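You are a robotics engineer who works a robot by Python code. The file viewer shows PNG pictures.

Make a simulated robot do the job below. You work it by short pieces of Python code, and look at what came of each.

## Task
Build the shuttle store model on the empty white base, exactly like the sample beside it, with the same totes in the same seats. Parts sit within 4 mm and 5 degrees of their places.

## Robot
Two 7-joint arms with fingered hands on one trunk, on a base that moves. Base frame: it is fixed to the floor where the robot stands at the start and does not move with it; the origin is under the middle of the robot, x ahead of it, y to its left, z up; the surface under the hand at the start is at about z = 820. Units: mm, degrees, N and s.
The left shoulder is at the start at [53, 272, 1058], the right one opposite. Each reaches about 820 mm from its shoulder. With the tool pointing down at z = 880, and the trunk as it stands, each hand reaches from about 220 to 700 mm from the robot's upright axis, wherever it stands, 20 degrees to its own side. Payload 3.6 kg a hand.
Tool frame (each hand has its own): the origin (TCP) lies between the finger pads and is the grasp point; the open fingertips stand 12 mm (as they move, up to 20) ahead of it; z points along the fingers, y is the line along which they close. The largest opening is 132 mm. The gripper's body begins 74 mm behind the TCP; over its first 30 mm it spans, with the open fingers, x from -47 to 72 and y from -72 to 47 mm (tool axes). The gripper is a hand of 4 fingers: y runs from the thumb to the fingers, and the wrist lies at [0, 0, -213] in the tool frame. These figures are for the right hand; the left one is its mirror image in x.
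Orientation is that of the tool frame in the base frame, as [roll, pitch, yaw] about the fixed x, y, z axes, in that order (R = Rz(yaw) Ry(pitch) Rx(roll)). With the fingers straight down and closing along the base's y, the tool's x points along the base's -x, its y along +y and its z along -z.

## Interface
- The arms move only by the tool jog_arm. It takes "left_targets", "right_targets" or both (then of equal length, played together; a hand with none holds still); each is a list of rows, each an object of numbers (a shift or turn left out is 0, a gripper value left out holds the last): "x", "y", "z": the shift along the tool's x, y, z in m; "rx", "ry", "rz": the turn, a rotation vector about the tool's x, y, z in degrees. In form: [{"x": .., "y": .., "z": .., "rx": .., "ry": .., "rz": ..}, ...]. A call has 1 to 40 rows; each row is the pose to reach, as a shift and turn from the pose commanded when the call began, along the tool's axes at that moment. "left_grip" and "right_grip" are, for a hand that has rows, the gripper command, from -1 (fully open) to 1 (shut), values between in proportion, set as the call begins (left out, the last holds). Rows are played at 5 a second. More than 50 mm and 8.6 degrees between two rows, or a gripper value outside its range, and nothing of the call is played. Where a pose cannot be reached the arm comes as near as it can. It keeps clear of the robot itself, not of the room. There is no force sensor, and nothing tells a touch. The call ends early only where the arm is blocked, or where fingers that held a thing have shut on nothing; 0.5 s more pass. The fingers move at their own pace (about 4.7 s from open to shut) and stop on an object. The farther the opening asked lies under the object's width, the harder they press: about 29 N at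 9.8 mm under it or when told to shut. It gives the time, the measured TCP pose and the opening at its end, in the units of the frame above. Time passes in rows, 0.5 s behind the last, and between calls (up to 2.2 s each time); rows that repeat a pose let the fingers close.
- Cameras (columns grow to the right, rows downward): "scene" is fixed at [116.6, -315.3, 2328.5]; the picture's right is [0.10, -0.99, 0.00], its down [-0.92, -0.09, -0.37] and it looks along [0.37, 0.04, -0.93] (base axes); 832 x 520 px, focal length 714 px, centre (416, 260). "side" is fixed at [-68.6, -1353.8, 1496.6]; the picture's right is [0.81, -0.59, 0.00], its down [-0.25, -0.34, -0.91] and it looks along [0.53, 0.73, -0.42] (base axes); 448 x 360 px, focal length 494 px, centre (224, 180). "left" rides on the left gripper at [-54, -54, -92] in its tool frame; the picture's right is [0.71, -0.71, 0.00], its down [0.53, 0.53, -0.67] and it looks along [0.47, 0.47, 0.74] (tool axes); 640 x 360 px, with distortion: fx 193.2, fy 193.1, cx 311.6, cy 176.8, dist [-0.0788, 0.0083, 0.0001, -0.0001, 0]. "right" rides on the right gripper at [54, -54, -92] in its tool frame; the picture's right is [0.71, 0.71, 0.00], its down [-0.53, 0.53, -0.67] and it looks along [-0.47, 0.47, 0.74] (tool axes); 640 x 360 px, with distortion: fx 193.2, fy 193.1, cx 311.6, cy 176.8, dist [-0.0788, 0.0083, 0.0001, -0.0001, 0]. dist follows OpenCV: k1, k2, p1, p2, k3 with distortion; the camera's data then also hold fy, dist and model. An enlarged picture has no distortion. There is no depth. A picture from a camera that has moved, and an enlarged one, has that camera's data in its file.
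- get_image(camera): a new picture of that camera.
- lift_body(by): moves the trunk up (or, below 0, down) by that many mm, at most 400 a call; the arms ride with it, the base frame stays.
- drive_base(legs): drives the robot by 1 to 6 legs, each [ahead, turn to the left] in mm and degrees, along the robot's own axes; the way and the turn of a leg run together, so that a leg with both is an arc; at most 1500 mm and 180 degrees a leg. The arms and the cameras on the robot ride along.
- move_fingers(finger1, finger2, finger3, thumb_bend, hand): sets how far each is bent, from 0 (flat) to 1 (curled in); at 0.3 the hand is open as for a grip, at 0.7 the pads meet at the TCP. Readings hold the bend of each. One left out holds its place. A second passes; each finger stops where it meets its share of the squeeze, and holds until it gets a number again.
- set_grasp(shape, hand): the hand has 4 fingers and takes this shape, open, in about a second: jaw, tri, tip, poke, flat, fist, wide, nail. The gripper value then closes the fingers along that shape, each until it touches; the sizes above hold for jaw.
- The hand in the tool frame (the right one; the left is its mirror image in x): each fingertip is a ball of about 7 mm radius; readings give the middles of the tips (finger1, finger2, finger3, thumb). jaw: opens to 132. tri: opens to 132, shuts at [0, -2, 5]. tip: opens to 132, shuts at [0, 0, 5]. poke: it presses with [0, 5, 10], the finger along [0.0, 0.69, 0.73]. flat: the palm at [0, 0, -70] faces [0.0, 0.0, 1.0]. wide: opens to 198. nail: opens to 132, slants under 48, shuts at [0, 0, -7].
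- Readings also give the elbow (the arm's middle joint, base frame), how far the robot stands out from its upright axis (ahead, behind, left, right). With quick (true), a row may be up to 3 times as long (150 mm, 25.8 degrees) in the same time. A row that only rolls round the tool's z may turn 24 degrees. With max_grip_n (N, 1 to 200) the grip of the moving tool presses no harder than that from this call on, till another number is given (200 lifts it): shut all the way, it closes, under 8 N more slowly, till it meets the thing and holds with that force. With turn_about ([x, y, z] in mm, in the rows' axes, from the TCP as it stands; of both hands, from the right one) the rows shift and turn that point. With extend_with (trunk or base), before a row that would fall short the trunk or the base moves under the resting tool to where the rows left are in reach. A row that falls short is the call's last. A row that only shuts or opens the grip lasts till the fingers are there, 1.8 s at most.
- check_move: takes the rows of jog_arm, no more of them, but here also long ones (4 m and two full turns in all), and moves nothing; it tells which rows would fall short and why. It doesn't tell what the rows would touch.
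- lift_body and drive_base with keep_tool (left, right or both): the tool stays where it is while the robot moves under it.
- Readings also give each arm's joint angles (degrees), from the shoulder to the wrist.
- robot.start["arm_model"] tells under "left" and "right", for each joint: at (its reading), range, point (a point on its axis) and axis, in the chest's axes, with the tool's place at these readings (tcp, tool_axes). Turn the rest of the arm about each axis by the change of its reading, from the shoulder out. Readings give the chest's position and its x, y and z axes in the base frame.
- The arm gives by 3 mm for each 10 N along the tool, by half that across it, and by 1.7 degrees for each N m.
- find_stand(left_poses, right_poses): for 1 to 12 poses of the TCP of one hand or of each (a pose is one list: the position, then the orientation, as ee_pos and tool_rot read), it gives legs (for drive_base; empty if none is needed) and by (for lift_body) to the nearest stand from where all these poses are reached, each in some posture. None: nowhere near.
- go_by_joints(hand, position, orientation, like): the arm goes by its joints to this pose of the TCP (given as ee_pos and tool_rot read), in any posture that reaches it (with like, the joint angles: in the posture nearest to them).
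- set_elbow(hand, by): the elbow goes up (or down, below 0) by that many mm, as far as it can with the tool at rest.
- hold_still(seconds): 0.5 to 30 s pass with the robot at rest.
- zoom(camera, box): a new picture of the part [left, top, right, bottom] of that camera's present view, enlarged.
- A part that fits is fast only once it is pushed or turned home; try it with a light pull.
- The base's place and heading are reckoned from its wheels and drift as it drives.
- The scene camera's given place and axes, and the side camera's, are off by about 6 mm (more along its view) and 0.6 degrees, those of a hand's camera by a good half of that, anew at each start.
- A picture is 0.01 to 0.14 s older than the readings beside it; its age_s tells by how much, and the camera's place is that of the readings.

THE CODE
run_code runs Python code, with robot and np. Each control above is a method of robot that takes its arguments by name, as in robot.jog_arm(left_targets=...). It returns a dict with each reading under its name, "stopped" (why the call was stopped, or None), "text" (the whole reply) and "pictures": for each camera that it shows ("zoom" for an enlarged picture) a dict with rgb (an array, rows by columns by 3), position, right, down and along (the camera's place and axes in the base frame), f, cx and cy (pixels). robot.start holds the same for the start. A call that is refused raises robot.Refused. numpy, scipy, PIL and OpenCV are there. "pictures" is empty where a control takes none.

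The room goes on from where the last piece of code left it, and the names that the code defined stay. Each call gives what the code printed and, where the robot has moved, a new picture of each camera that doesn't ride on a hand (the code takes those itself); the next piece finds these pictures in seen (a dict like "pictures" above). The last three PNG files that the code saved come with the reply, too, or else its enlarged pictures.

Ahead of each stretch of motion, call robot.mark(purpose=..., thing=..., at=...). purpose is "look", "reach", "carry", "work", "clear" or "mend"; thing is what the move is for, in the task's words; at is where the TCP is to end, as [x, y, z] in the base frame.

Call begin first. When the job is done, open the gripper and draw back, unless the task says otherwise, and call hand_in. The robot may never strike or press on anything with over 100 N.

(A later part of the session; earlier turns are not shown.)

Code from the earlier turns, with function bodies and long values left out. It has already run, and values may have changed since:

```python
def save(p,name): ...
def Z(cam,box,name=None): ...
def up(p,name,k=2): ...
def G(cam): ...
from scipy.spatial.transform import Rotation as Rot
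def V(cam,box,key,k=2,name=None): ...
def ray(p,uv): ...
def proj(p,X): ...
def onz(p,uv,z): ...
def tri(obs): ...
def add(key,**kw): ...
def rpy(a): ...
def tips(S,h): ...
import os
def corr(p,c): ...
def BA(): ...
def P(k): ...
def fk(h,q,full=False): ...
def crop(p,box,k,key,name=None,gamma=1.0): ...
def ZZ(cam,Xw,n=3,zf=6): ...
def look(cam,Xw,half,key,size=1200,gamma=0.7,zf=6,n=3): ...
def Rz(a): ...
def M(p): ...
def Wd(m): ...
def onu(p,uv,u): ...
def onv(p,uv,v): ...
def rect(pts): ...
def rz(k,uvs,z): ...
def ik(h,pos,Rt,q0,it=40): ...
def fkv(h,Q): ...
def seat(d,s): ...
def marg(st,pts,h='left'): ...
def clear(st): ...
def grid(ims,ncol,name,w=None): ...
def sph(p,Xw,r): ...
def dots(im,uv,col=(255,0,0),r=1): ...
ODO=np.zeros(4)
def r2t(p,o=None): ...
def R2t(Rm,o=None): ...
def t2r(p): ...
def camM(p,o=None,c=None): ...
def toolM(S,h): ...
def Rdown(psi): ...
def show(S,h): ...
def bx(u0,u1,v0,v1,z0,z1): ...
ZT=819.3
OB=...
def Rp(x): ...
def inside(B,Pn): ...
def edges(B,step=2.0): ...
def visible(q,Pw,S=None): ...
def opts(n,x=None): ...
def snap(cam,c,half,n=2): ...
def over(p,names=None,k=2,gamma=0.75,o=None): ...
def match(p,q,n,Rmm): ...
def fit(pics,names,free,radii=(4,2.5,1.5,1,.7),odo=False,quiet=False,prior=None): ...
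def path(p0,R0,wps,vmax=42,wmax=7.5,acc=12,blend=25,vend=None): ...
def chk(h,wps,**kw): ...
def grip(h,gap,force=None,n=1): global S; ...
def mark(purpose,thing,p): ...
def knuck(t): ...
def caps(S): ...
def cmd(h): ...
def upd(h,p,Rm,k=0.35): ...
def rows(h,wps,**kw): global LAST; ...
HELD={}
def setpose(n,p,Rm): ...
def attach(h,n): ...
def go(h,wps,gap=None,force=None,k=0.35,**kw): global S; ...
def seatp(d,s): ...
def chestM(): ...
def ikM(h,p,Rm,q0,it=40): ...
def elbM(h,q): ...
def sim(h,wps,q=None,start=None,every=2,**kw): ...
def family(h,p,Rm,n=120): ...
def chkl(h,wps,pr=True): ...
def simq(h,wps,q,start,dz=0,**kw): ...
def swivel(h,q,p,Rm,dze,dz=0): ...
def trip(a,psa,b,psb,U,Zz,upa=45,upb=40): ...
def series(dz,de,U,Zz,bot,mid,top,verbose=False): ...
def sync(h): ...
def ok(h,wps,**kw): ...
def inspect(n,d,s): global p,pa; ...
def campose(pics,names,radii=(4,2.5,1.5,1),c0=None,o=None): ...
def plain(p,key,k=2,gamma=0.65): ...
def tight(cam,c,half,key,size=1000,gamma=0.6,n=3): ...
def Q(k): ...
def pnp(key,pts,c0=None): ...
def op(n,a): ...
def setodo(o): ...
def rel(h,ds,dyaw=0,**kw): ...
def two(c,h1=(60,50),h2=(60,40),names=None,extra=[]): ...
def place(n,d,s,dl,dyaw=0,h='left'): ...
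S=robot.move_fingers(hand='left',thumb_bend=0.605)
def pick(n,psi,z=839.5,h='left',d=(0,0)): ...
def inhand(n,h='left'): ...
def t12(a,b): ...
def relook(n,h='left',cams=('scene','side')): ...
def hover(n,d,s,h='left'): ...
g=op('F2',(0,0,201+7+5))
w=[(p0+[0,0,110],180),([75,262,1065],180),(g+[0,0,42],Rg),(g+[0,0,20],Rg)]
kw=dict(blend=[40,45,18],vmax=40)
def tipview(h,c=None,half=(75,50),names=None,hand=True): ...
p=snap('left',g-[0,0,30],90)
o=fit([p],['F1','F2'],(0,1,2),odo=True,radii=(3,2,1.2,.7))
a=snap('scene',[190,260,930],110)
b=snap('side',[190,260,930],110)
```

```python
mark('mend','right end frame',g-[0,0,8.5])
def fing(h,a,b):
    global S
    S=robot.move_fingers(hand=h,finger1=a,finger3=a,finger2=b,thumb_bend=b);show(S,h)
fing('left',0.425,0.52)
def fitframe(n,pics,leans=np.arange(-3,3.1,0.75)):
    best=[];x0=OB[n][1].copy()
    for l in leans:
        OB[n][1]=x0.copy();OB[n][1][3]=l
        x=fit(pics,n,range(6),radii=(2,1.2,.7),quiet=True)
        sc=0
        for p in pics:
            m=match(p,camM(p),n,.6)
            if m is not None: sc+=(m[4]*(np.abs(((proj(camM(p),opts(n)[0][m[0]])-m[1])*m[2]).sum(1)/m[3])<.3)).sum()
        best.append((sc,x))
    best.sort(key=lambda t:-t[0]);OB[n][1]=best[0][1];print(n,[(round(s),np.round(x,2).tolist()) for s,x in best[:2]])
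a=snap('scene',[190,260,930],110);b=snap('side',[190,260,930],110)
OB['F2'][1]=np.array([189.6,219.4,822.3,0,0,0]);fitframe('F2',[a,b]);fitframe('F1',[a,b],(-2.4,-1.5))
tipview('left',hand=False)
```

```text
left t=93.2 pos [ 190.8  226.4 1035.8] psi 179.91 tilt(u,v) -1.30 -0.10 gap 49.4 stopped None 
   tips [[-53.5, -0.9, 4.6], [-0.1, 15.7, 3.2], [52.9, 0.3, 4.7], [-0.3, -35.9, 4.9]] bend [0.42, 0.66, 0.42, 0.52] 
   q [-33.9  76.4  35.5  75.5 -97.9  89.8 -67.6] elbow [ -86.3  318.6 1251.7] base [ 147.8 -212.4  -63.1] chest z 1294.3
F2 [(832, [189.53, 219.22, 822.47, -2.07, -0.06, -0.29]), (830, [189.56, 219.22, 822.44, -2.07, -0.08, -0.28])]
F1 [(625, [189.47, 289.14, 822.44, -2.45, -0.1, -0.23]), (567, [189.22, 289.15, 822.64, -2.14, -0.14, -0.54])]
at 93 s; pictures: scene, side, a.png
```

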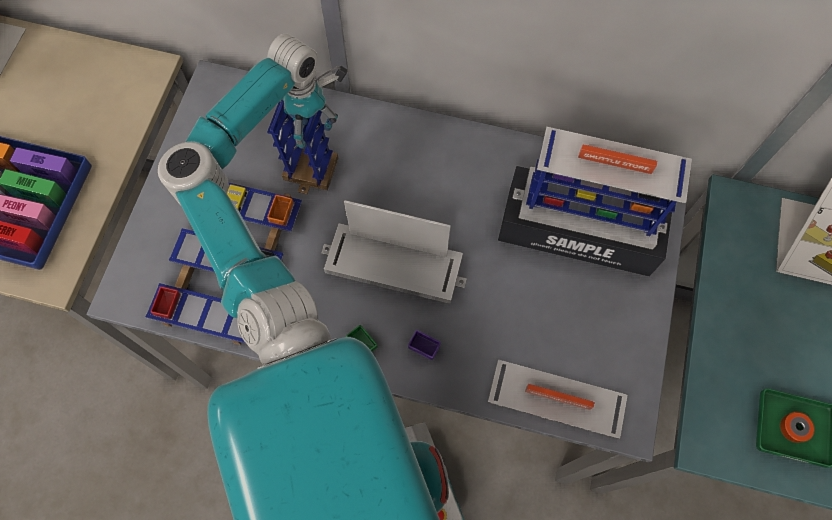

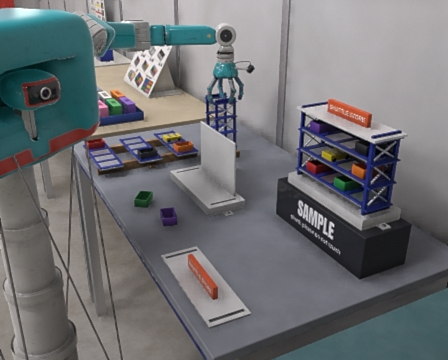

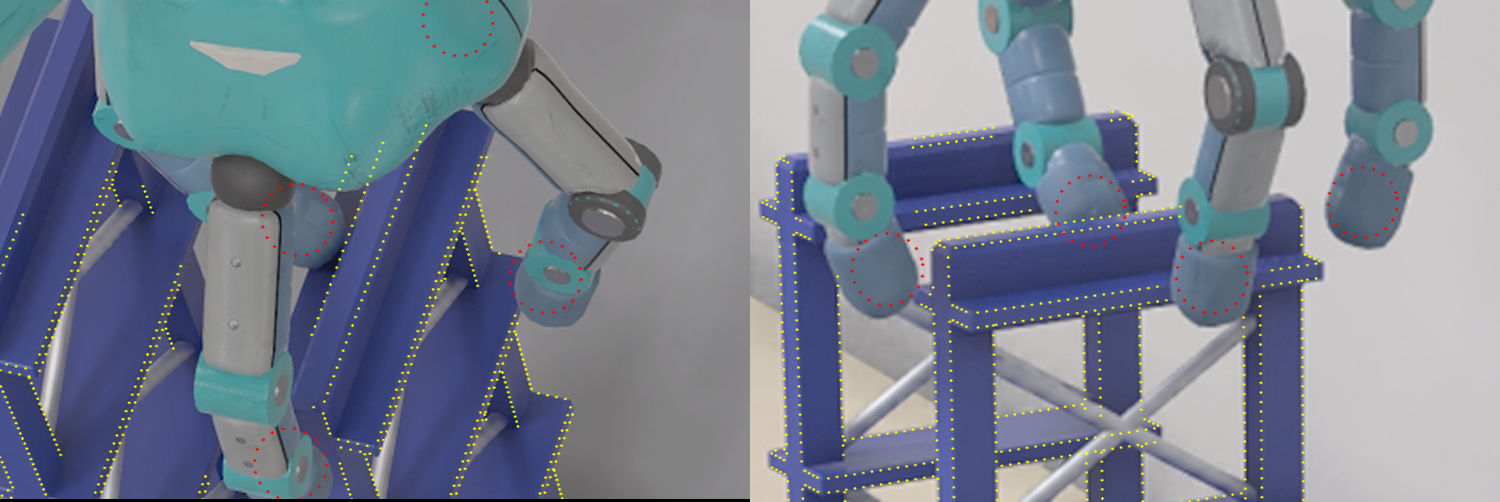

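```python
r=robot.get_image(camera='left');print(r.keys(),r['text'][:300])
if 'left_ee_pos' in r: S=r;show(S,'left')
a=snap('scene',[190,260,930],110);b=snap('side',[190,260,930],110)
fitframe('F2',[a,b],(-2.4,-1.5));fitframe('F1',[a,b],(-2.4,-1.5))
tipview('left')
```

```text
dict_keys(['stopped', 'text', 'taken', 'pictures']) taken
F2 [(832, [189.57, 219.23, 822.43, -2.07, -0.08, -0.28]), (828, [189.63, 219.29, 822.36, -2.03, -0.11, -0.28])]
F1 [(625, [189.48, 289.15, 822.45, -2.45, -0.1, -0.24]), (569, [189.2, 289.14, 822.65, -2.13, -0.14, -0.55])]
at 93 s; pictures: a.png
```

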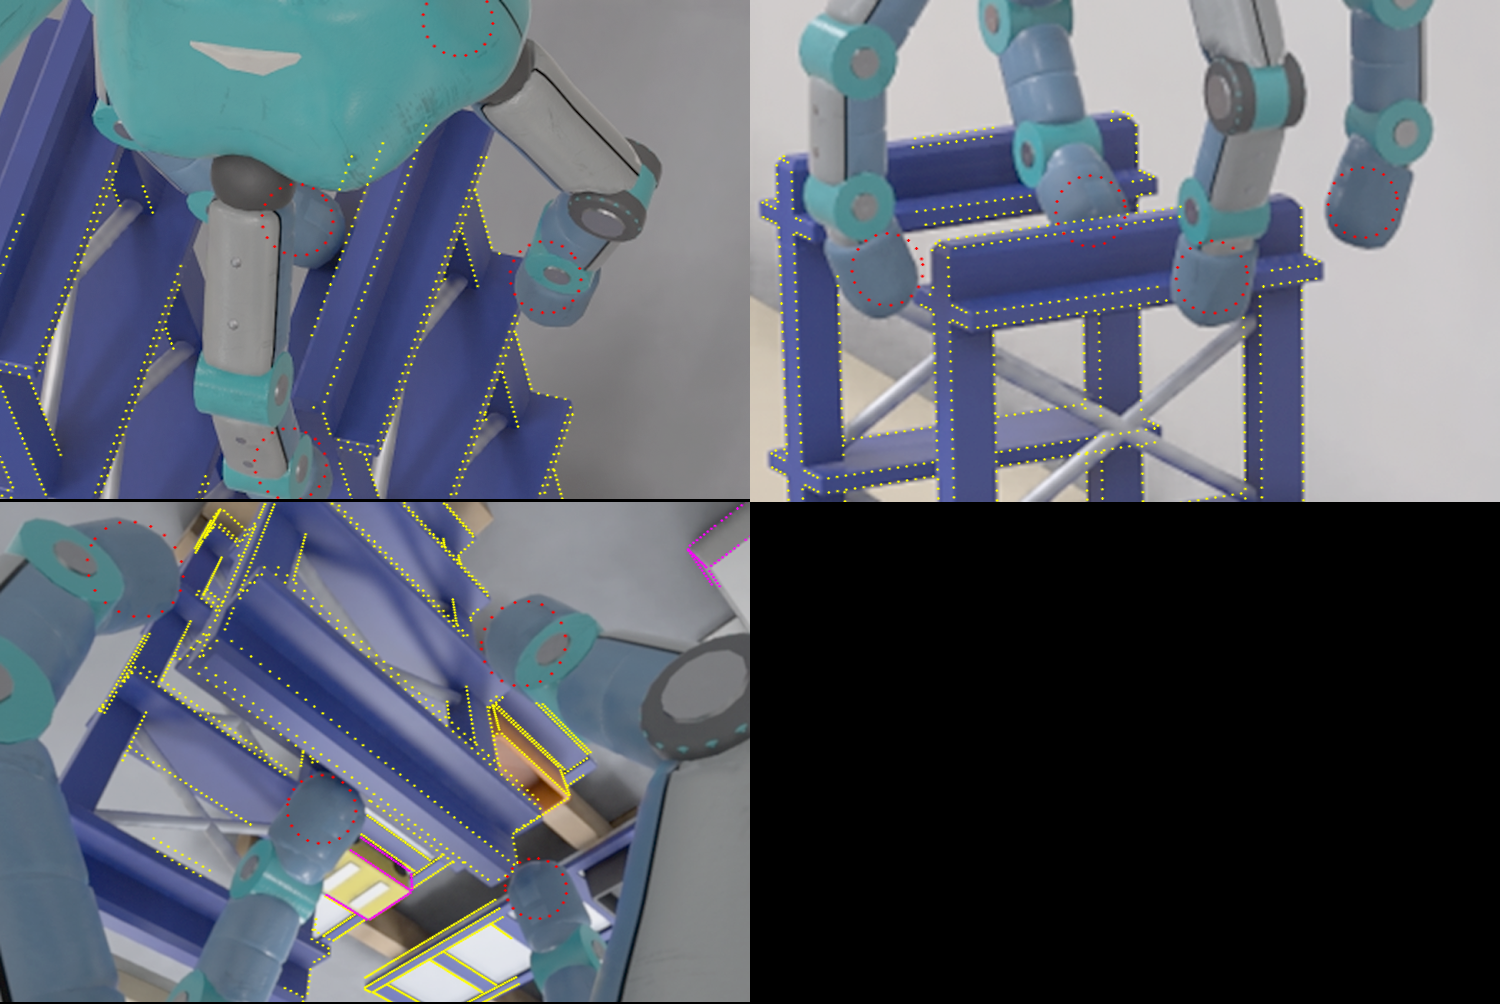

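```python
S=robot.move_fingers(hand='left',finger2=0.52);show(S,'left')
a=snap('scene',[190,260,930],110);b=snap('side',[190,260,930],110)
fitframe('F2',[a,b],(-2.4,-1.5,0,1.5))
p=snap('left',g-[0,0,30],90); o=fit([p],['F1','F2'],(0,1,2),odo=True,radii=(3,2,1.2,.7));print(toolM(S,'left')[0]+(o-ODO)[:3],op('F2',(0,0,199.5+5)))
tipview('left',hand=False)
```

```text
left t=94.1 pos [ 190.8  226.5 1035.9] psi 179.91 tilt(u,v) -1.30 -0.10 gap 49.4 stopped None 
   tips [[-53.5, -0.9, 4.6], [-0.1, 35.5, 5.3], [52.9, 0.3, 4.7], [-0.3, -35.9, 4.9]] bend [0.42, 0.52, 0.42, 0.52] 
   q [-33.9  76.4  35.5  75.5 -97.9  89.8 -67.6] elbow [ -86.3  318.6 1251.7] base [ 147.8 -212.4  -63.1] chest z 1294.3
F2 [(840, [189.45, 219.15, 822.61, -2.09, -0.04, -0.3]), (839, [189.49, 219.19, 822.57, -2.06, -0.07, -0.3])]
fit odo ['F1', 'F2'] [-4.16, 8.77, -2.5, 0.38] change [-1.16, 0.37, -3.1, 0.0] n 1159 med 0.25
[ 189.7  226.9 1032.8] [ 189.3  226.6 1027. ]
at 94 s; pictures: scene, side, a.png
```

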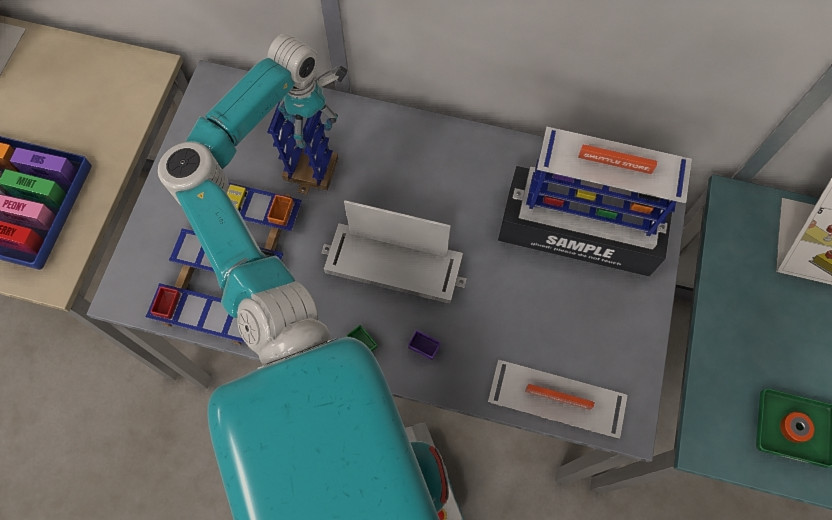

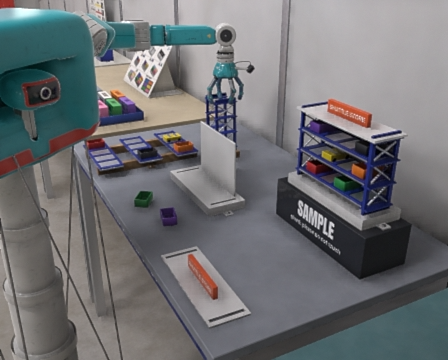

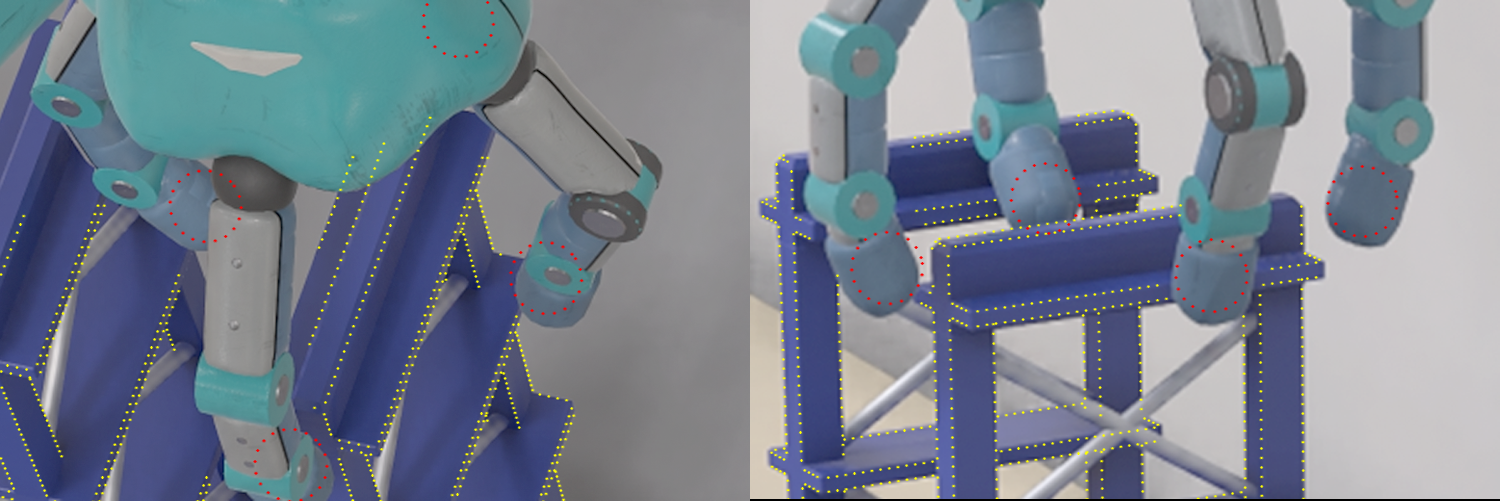

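```python
def tilt(a,b=0,c=0): return Rot.from_rotvec(np.radians([a,b,c])).as_matrix()
p0,R0=cmd('left')
go('left',[(p0+[-.3,-.4,-7],tilt(-.55)@R0)],acc=4)
fing('left',0.483,0.645)
a=snap('scene',[190,230,930],110);b=snap('side',[190,230,930],110)
fitframe('F2',[a,b],(-2.4,-1.5,0))
tipview('left')
```

```text
left t=95.3 pos [ 189.6  226.  1028.9] psi 179.41 tilt(u,v) -2.10 -0.28 gap 49.4 stopped None 
   tips [[-53.5, -0.9, 4.6], [-0.1, 35.5, 5.3], [52.9, 0.3, 4.7], [-0.3, -35.9, 4.9]] bend [0.42, 0.52, 0.42, 0.52] 
   q [-32.7  74.8  35.4  75.3 -99.   89.7 -68.7] elbow [ -88.8  317.  1245.6] base [ 147.8 -212.4  -63.1] chest z 1294.2
   miss [-0.4  0.9 -0.5] rows 3
left t=96.4 pos [ 190.1  226.7 1029.6] psi 179.51 tilt(u,v) -2.20 -0.28 gap 32.4 stopped None 
   tips [[-44.1, 0.0, 5.2], [0.4, 18.7, 5.5], [44.0, 0.2, 5.7], [1.1, -16.7, 6.2]] bend [0.47, 0.62, 0.47, 0.65] 
   q [-32.8  74.9  35.5  75.2 -98.9  89.8 -68.8] elbow [ -89.   317.8 1243.7] base [ 147.8 -212.4  -63.1] chest z 1294.2
F2 [(755, [189.66, 219.12, 822.58, -2.23, -0.06, -0.32]), (675, [189.82, 219.46, 822.51, -1.93, -0.22, -0.42])]
at 96 s; pictures: scene, side, a.png
```

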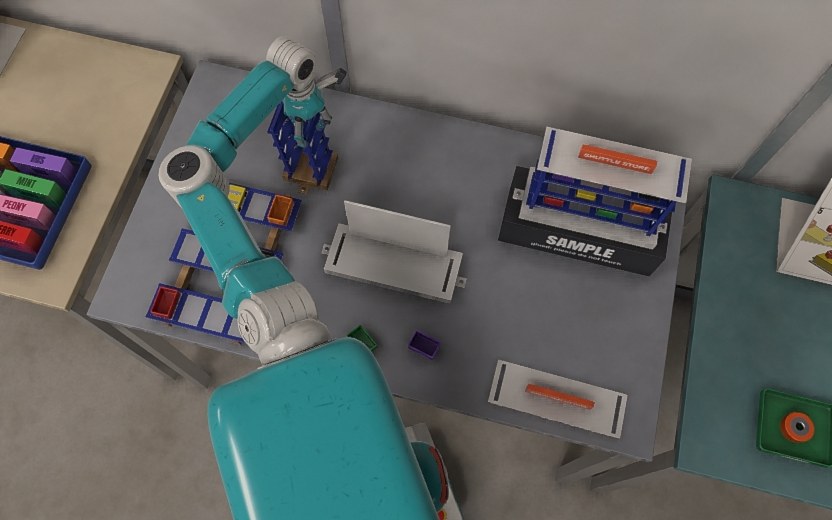

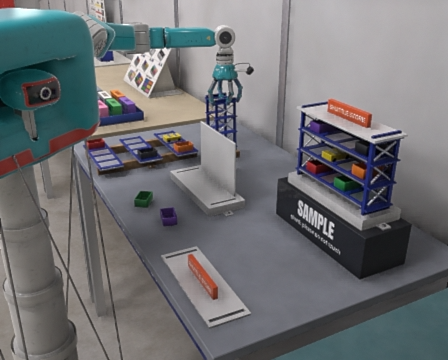

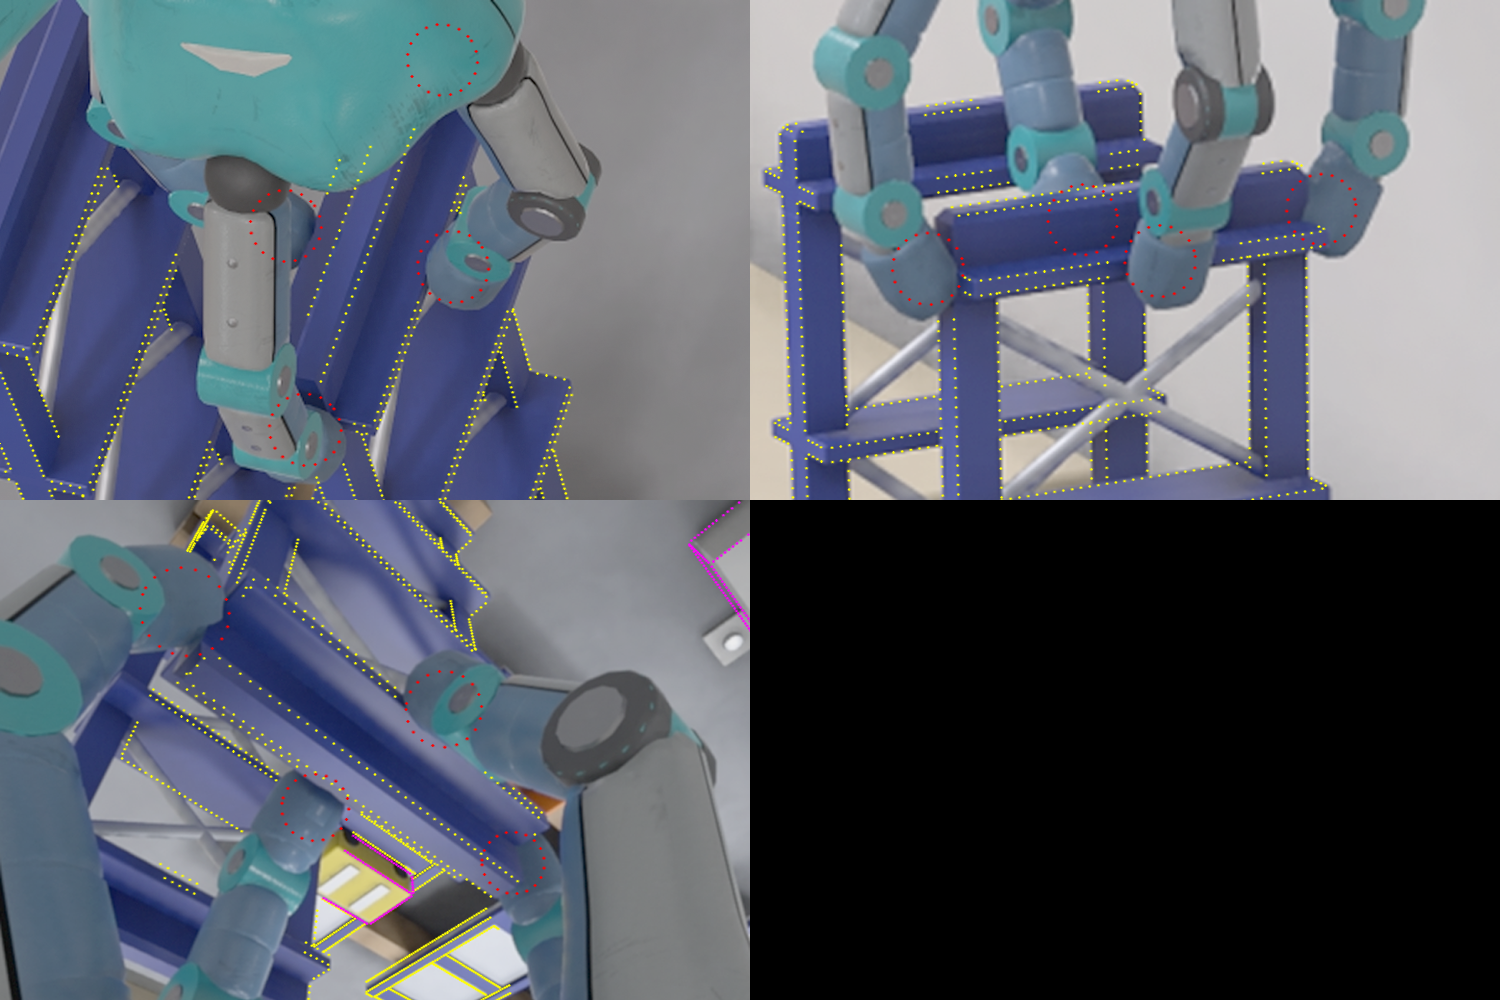

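```python
attach('left','F2')
mark('carry','right end frame',[0,-124.75,1028])
p0,R0=cmd('left')
go('left',[(p0-R0[:,2]*30,R0),(p0+[0,-4,52],Rdown(180))],vmax=20,acc=6,blend=8)
print(OB['F2'][1])
a=snap('scene',[190,230,980],110);b=snap('side',[190,230,980],110)
fit([a,b],'F2',range(6),radii=(3,2,1.2,.7))
grid([over(a,['F2'],k=1),over(b,['F2'],k=1.44)],2,'a.png')
```

```text
in hand [  1.4   0.4 207.2]
left t=98.1 pos [ 190.4  221.7 1081.1] psi 179.91 tilt(u,v) -0.50 0.00 gap 32.5 stopped None 
   tips [[-44.1, 0.0, 5.2], [0.4, 18.7, 5.5], [44.0, 0.2, 5.7], [1.1, -16.7, 6.2]] bend [0.47, 0.62, 0.47, 0.65] 
   q [-36.   79.3  41.4  76.9 -96.8  95.3 -65.8] elbow [ -85.9  314.6 1273.6] base [ 147.8 -212.4  -63.1] chest z 1294.2
   miss [ 0.5  0.2 -0.1] rows 6
[188.9 220.2 873.9  -0.5   0.2   0.1]
fit ['F2'] [190.53, 221.27, 873.43, -0.12, -0.24, 0.16] change [1.6, 1.03, -0.52, 0.41, -0.46, 0.08] n 1493 med 0.17
at 98 s; pictures: scene, side, a.png
```

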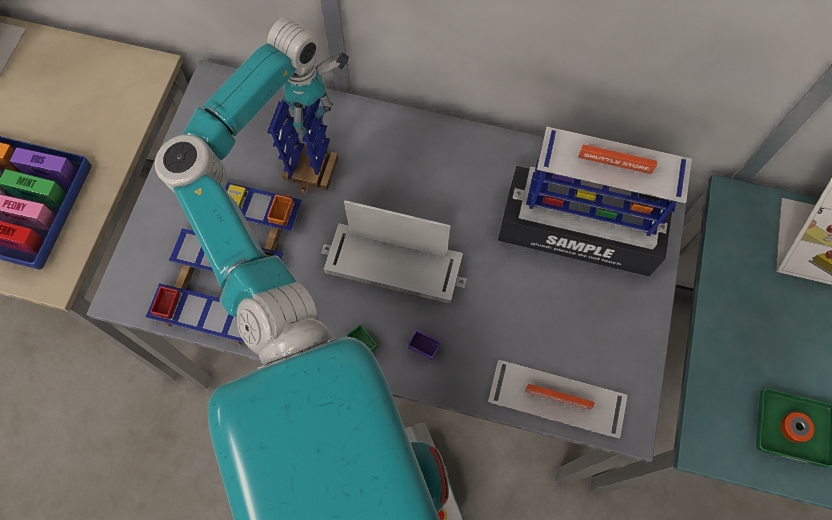

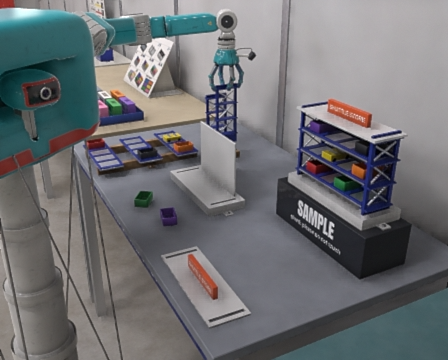

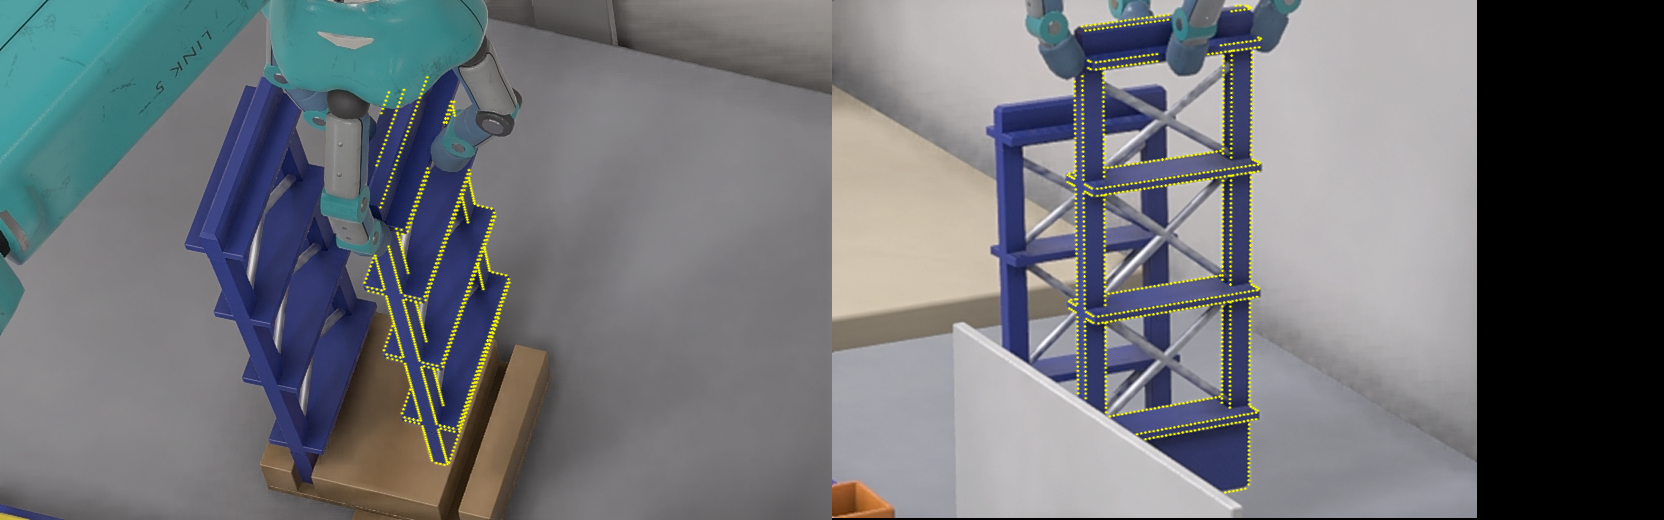

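```python
attach('left','F2')
def tcp_for(h,x):
    n,t,Rr=HELD[h]; Rm=Rp(x)@Rr.T; return np.array(x[:3])-Rm@t,Rm
p0,R0=cmd('left'); dz=p0[2]-OB['F2'][1][2]
tg=p0+np.array([-2,-125.5,852.5])-OB['F2'][1][:3]
w=[([138,90,p0[2]],R0),([118,-160,p0[2]],R0),([-8,-160,p0[2]-4],R0),(tg+[-1,0,10],R0),(tg,R0)]
kw=dict(blend=[60,45,18,6],vmax=34,acc=7)
ok('left',w,**kw);go('left',w,k=.6,**kw)
def framelook(n,sv,radii=(3,2,1.2,.7)):
    x=OB[n][1];c=x[:3]+[0,0,100];f=x[:3]+[0,0,10]
    ps_=[snap('scene',c,110),snap('side',c,110),snap('scene',f,70),snap('side',f,70)]
    x=fit(ps_,n,range(6),radii=radii)
    print('foot minus slot mouth',np.round(x-[0,sv,ZT+25.55,0,0,0],2).tolist())
    two([-12,sv,ZT+30],h1=(42,42),h2=(62,45))
print(OB['F2'][1]);framelook('F2',-124.75)
```

```text
in hand [ -0.2   1.4 207.7]
left t=102.9 pos [  -1.7 -125.1 1059.9] psi 180.01 tilt(u,v) -0.20 -0.00 gap 32.5 stopped None 
   tips [[-44.1, 0.0, 5.2], [0.4, 18.7, 5.5], [44.0, 0.2, 5.7], [1.1, -16.7, 6.2]] bend [0.47, 0.62, 0.47, 0.65] 
   q [ 27.7  78.8 -25.8 121.9 -96.7  94.7   8.5] elbow [  10.   164.2 1253.9] base [ 147.8 -212.4  -63.1] chest z 1293.8
   miss [ 0.8  0.2 -0.4] rows 22
[  -1.5 -124.4  852.2    0.2   -0.2    0.3]
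fit ['F2'] [-3.13, -124.7, 852.98, -0.11, -0.12, 0.25] change [-1.6, -0.31, 0.75, -0.29, 0.12, -0.02] n 2300 med 0.17
foot minus slot mouth [-3.13, 0.05, 8.13, -0.11, -0.12, 0.25]
at 103 s; pictures: scene, side, a.png
```

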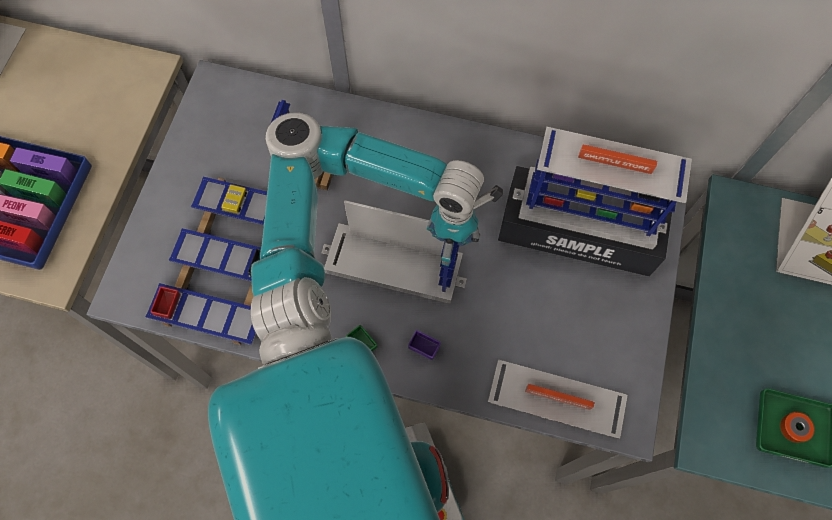

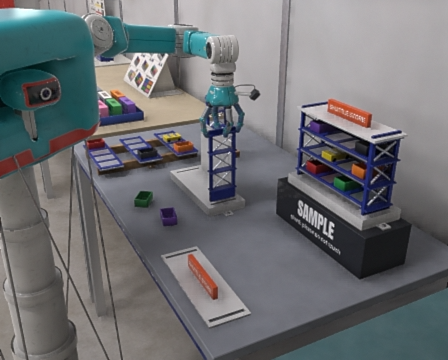

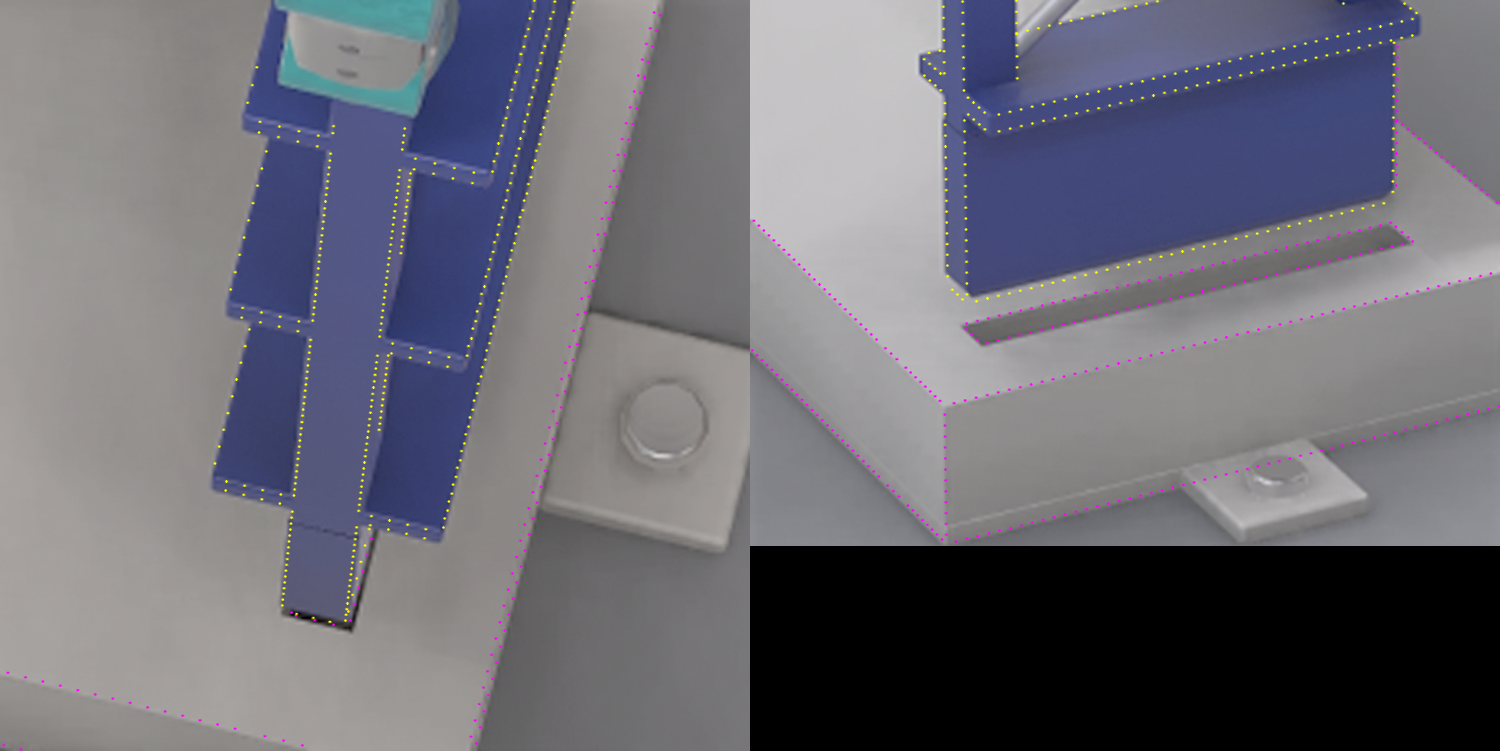

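```python
attach('left','F2')
rel('left',[(3.1,0,-6.5)],dyaw=-0.25,acc=3)
framelook('F2',-124.75)
```

```text
in hand [  1.4   1.1 206.9]
left t=104.1 pos [   1.2 -125.5 1054.2] psi 180.01 tilt(u,v) -0.20 0.10 gap 32.5 stopped None 
   tips [[-44.1, 0.0, 5.2], [0.4, 18.7, 5.5], [44.0, 0.2, 5.7], [1.1, -16.7, 6.2]] bend [0.47, 0.62, 0.47, 0.65] 
   q [ 27.2  78.5 -26.2 120.9 -97.5  94.    7.5] elbow [   9.6  164.9 1250.2] base [ 147.8 -212.4  -63.1] chest z 1293.8
   miss [ 0.1 -0.4  0.7] rows 4
fit ['F2'] [0.72, -124.29, 846.54, -0.02, 0.06, 0.3] change [1.3, 0.86, -0.74, 0.09, 0.08, 0.05] n 2274 med 0.17
foot minus slot mouth [0.72, 0.46, 1.69, -0.02, 0.06, 0.3]
at 104 s; pictures: scene, side, a.png
```

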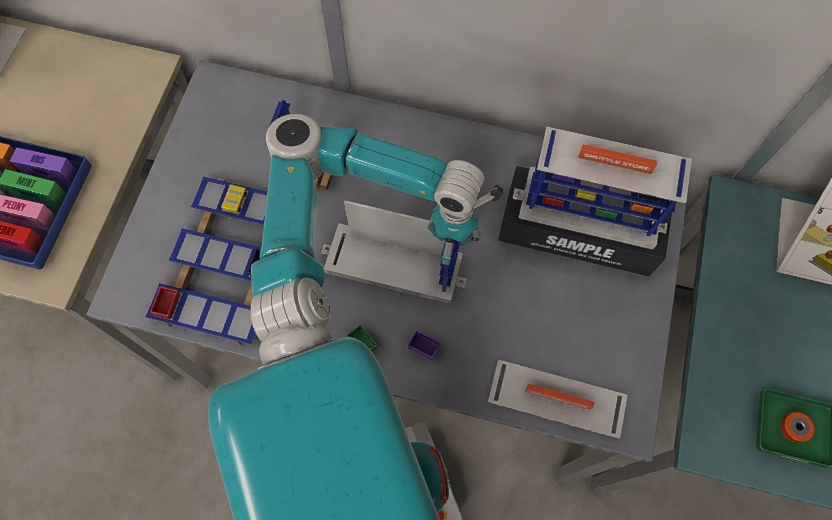

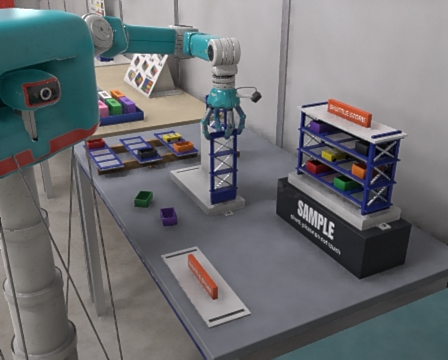

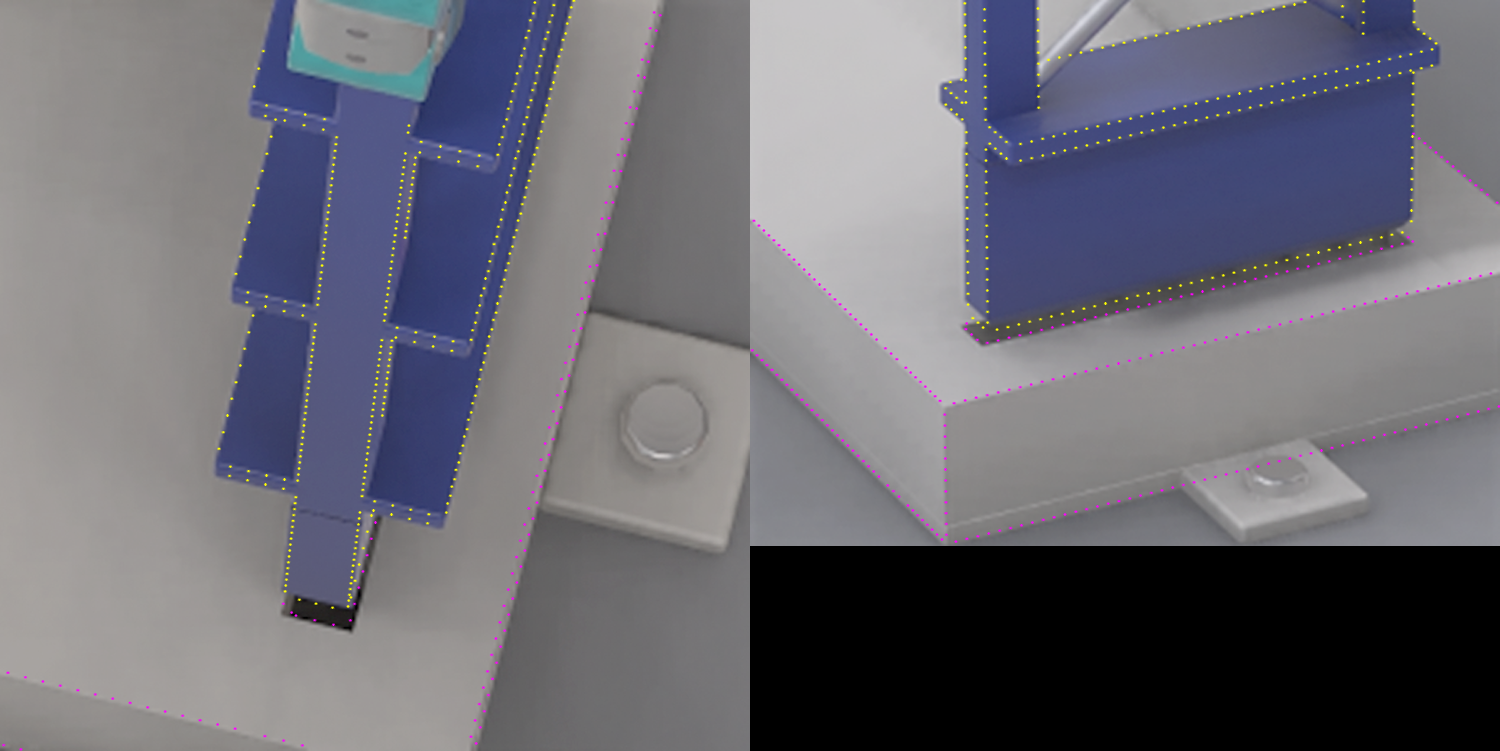

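```python
attach('left','F2')
rel('left',[(-.6,-.4,-1.5),(-.6,-.4,-7)],dyaw=-0.2,acc=2,blend=1)
framelook('F2',-124.75)
```

```text
in hand [  0.1   1.9 207.7]
left t=105.3 pos [   0.3 -125.9 1048.8] psi 179.51 tilt(u,v) -0.20 0.00 gap 32.8 stopped None 
   tips [[-44.1, 0.0, 5.2], [0.4, 17.5, 5.2], [45.2, -0.2, 4.1], [0.4, -17.9, 5.1]] bend [0.47, 0.64, 0.47, 0.63] 
   q [ 26.9  78.  -26.7 120.8 -98.4  93.5   7. ] elbow [   8.6  165.4 1249.5] base [ 147.8 -212.4  -63.1] chest z 1293.8
   miss [-0.3 -0.2  2. ] rows 4
fit ['F2'] [0.04, -123.71, 844.08, 0.59, -0.0, -0.24] change [-0.09, 0.93, 2.95, 0.61, 0.04, -0.04] n 2211 med 0.17
foot minus slot mouth [0.04, 1.04, -0.77, 0.59, -0.0, -0.24]
at 105 s; pictures: scene, side, a.png
```

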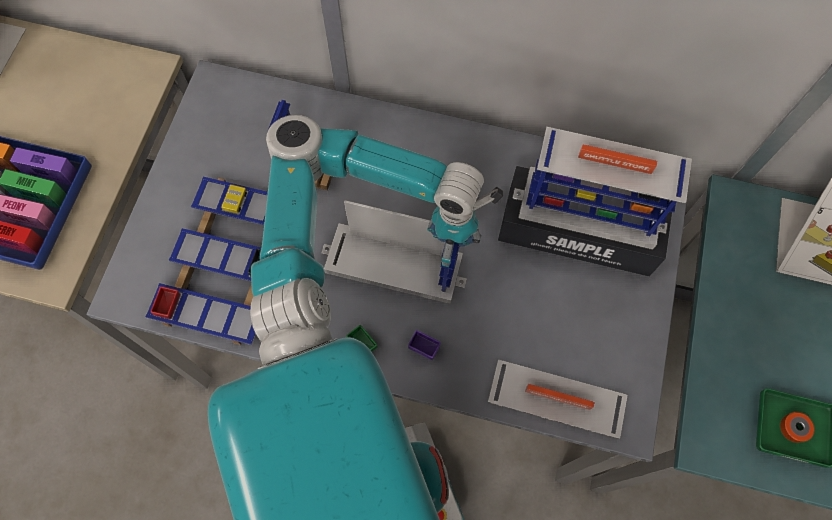

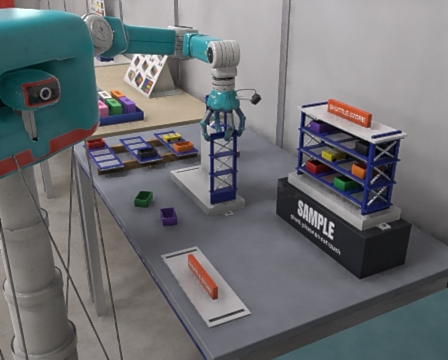

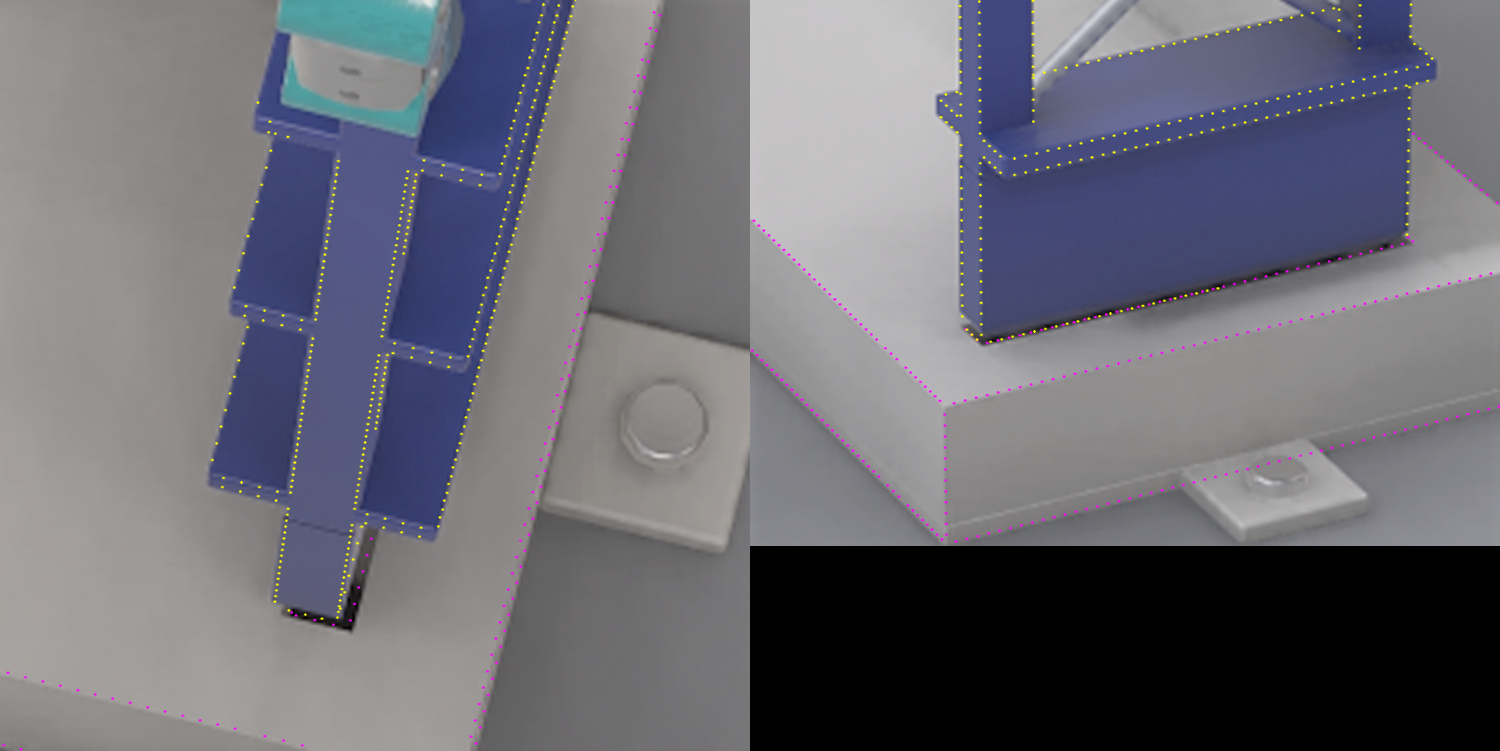

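```python
p0,R0=cmd('left')
go('left',[(p0+[0,0,4.3],R0),(p0+[0,-.2,4.3],tilt(-.25)@R0)],acc=2,blend=.5,k=0)
OB['F2'][1]=np.array([0,-124.5,844.2,.2,0,0]);framelook('F2',-124.75)
```

```text
left t=106.6 pos [   0.7 -125.3 1049.7] psi 179.51 tilt(u,v) -0.10 0.10 gap 32.8 stopped None 
   tips [[-45.4, 0.0, 5.7], [0.4, 17.5, 5.2], [45.9, 0.2, 5.1], [0.4, -17.9, 5.1]] bend [0.47, 0.64, 0.47, 0.63] 
   q [ 27.2  78.  -26.7 120.8 -98.   93.9   7.1] elbow [   7.8  165.3 1245.1] base [ 147.8 -212.4  -63.1] chest z 1293.8
   miss [ 0.2  0.6 -2.1] rows 4
fit ['F2'] [-0.99, -125.88, 844.52, 0.06, 0.29, -0.38] change [-0.99, -1.38, 0.32, -0.14, 0.29, -0.38] n 2190 med 0.17
foot minus slot mouth [-0.99, -1.13, -0.33, 0.06, 0.29, -0.38]
at 107 s; pictures: scene, side, a.png
```

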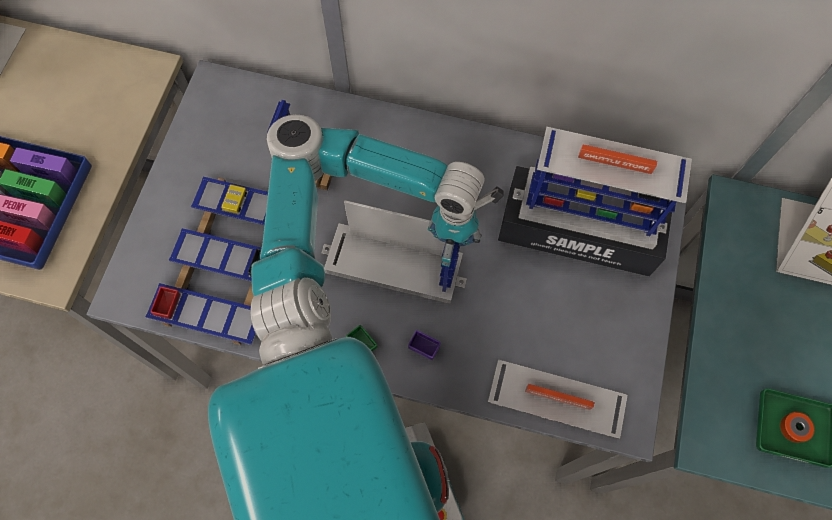

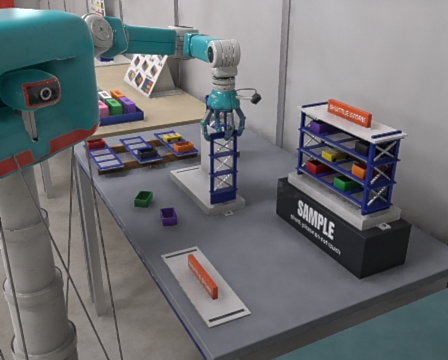

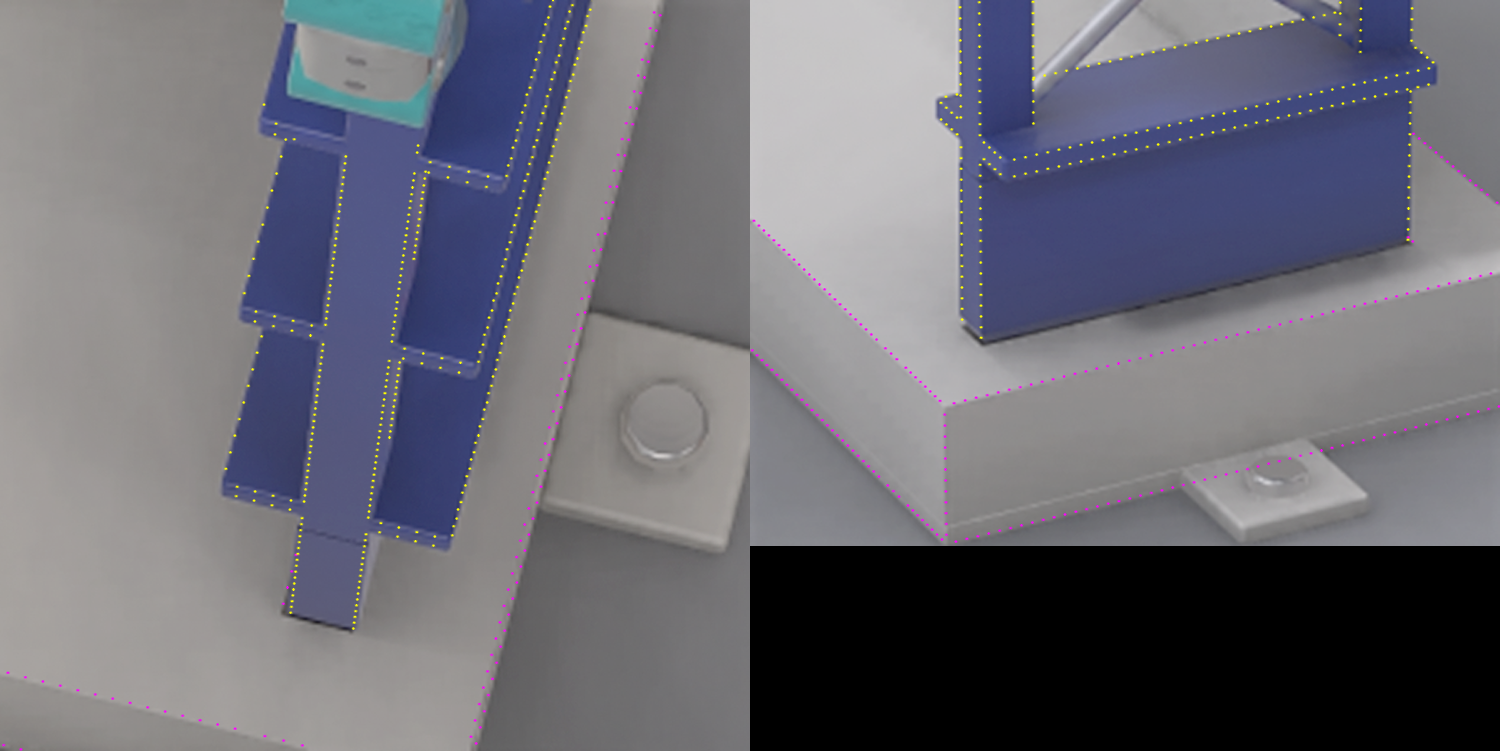

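```python
attach('left','F2')
rel('left',[(.6,.55,-.4),(.6,.55,-3)],dyaw=0.2,acc=1,blend=.3,k=0)
OB['F2'][1]=np.array([0,-124.75,843,.1,0,0]);framelook('F2',-124.75)
```

```text
in hand [  1.3  -0.2 205.2]
left t=107.7 pos [   0.7 -124.7 1047.4] psi 179.51 tilt(u,v) -0.10 0.10 gap 32.8 stopped None 
   tips [[-45.4, 0.0, 5.7], [0.4, 17.5, 5.2], [45.9, 0.2, 5.1], [0.4, -17.9, 5.1]] bend [0.47, 0.64, 0.47, 0.63] 
   q [ 26.8  78.1 -26.7 120.8 -98.2  93.5   7. ] elbow [   8.9  164.2 1248.3] base [ 147.8 -212.4  -63.1] chest z 1293.8
   miss [-0.4  0.7 -1.4] rows 4
fit ['F2'] [-0.6, -125.13, 842.34, -0.06, 0.13, -0.38] change [-0.6, -0.38, -0.66, -0.16, 0.13, -0.38] n 2184 med 0.16
foot minus slot mouth [-0.6, -0.38, -2.51, -0.06, 0.13, -0.38]
at 108 s; pictures: scene, side, a.png
```

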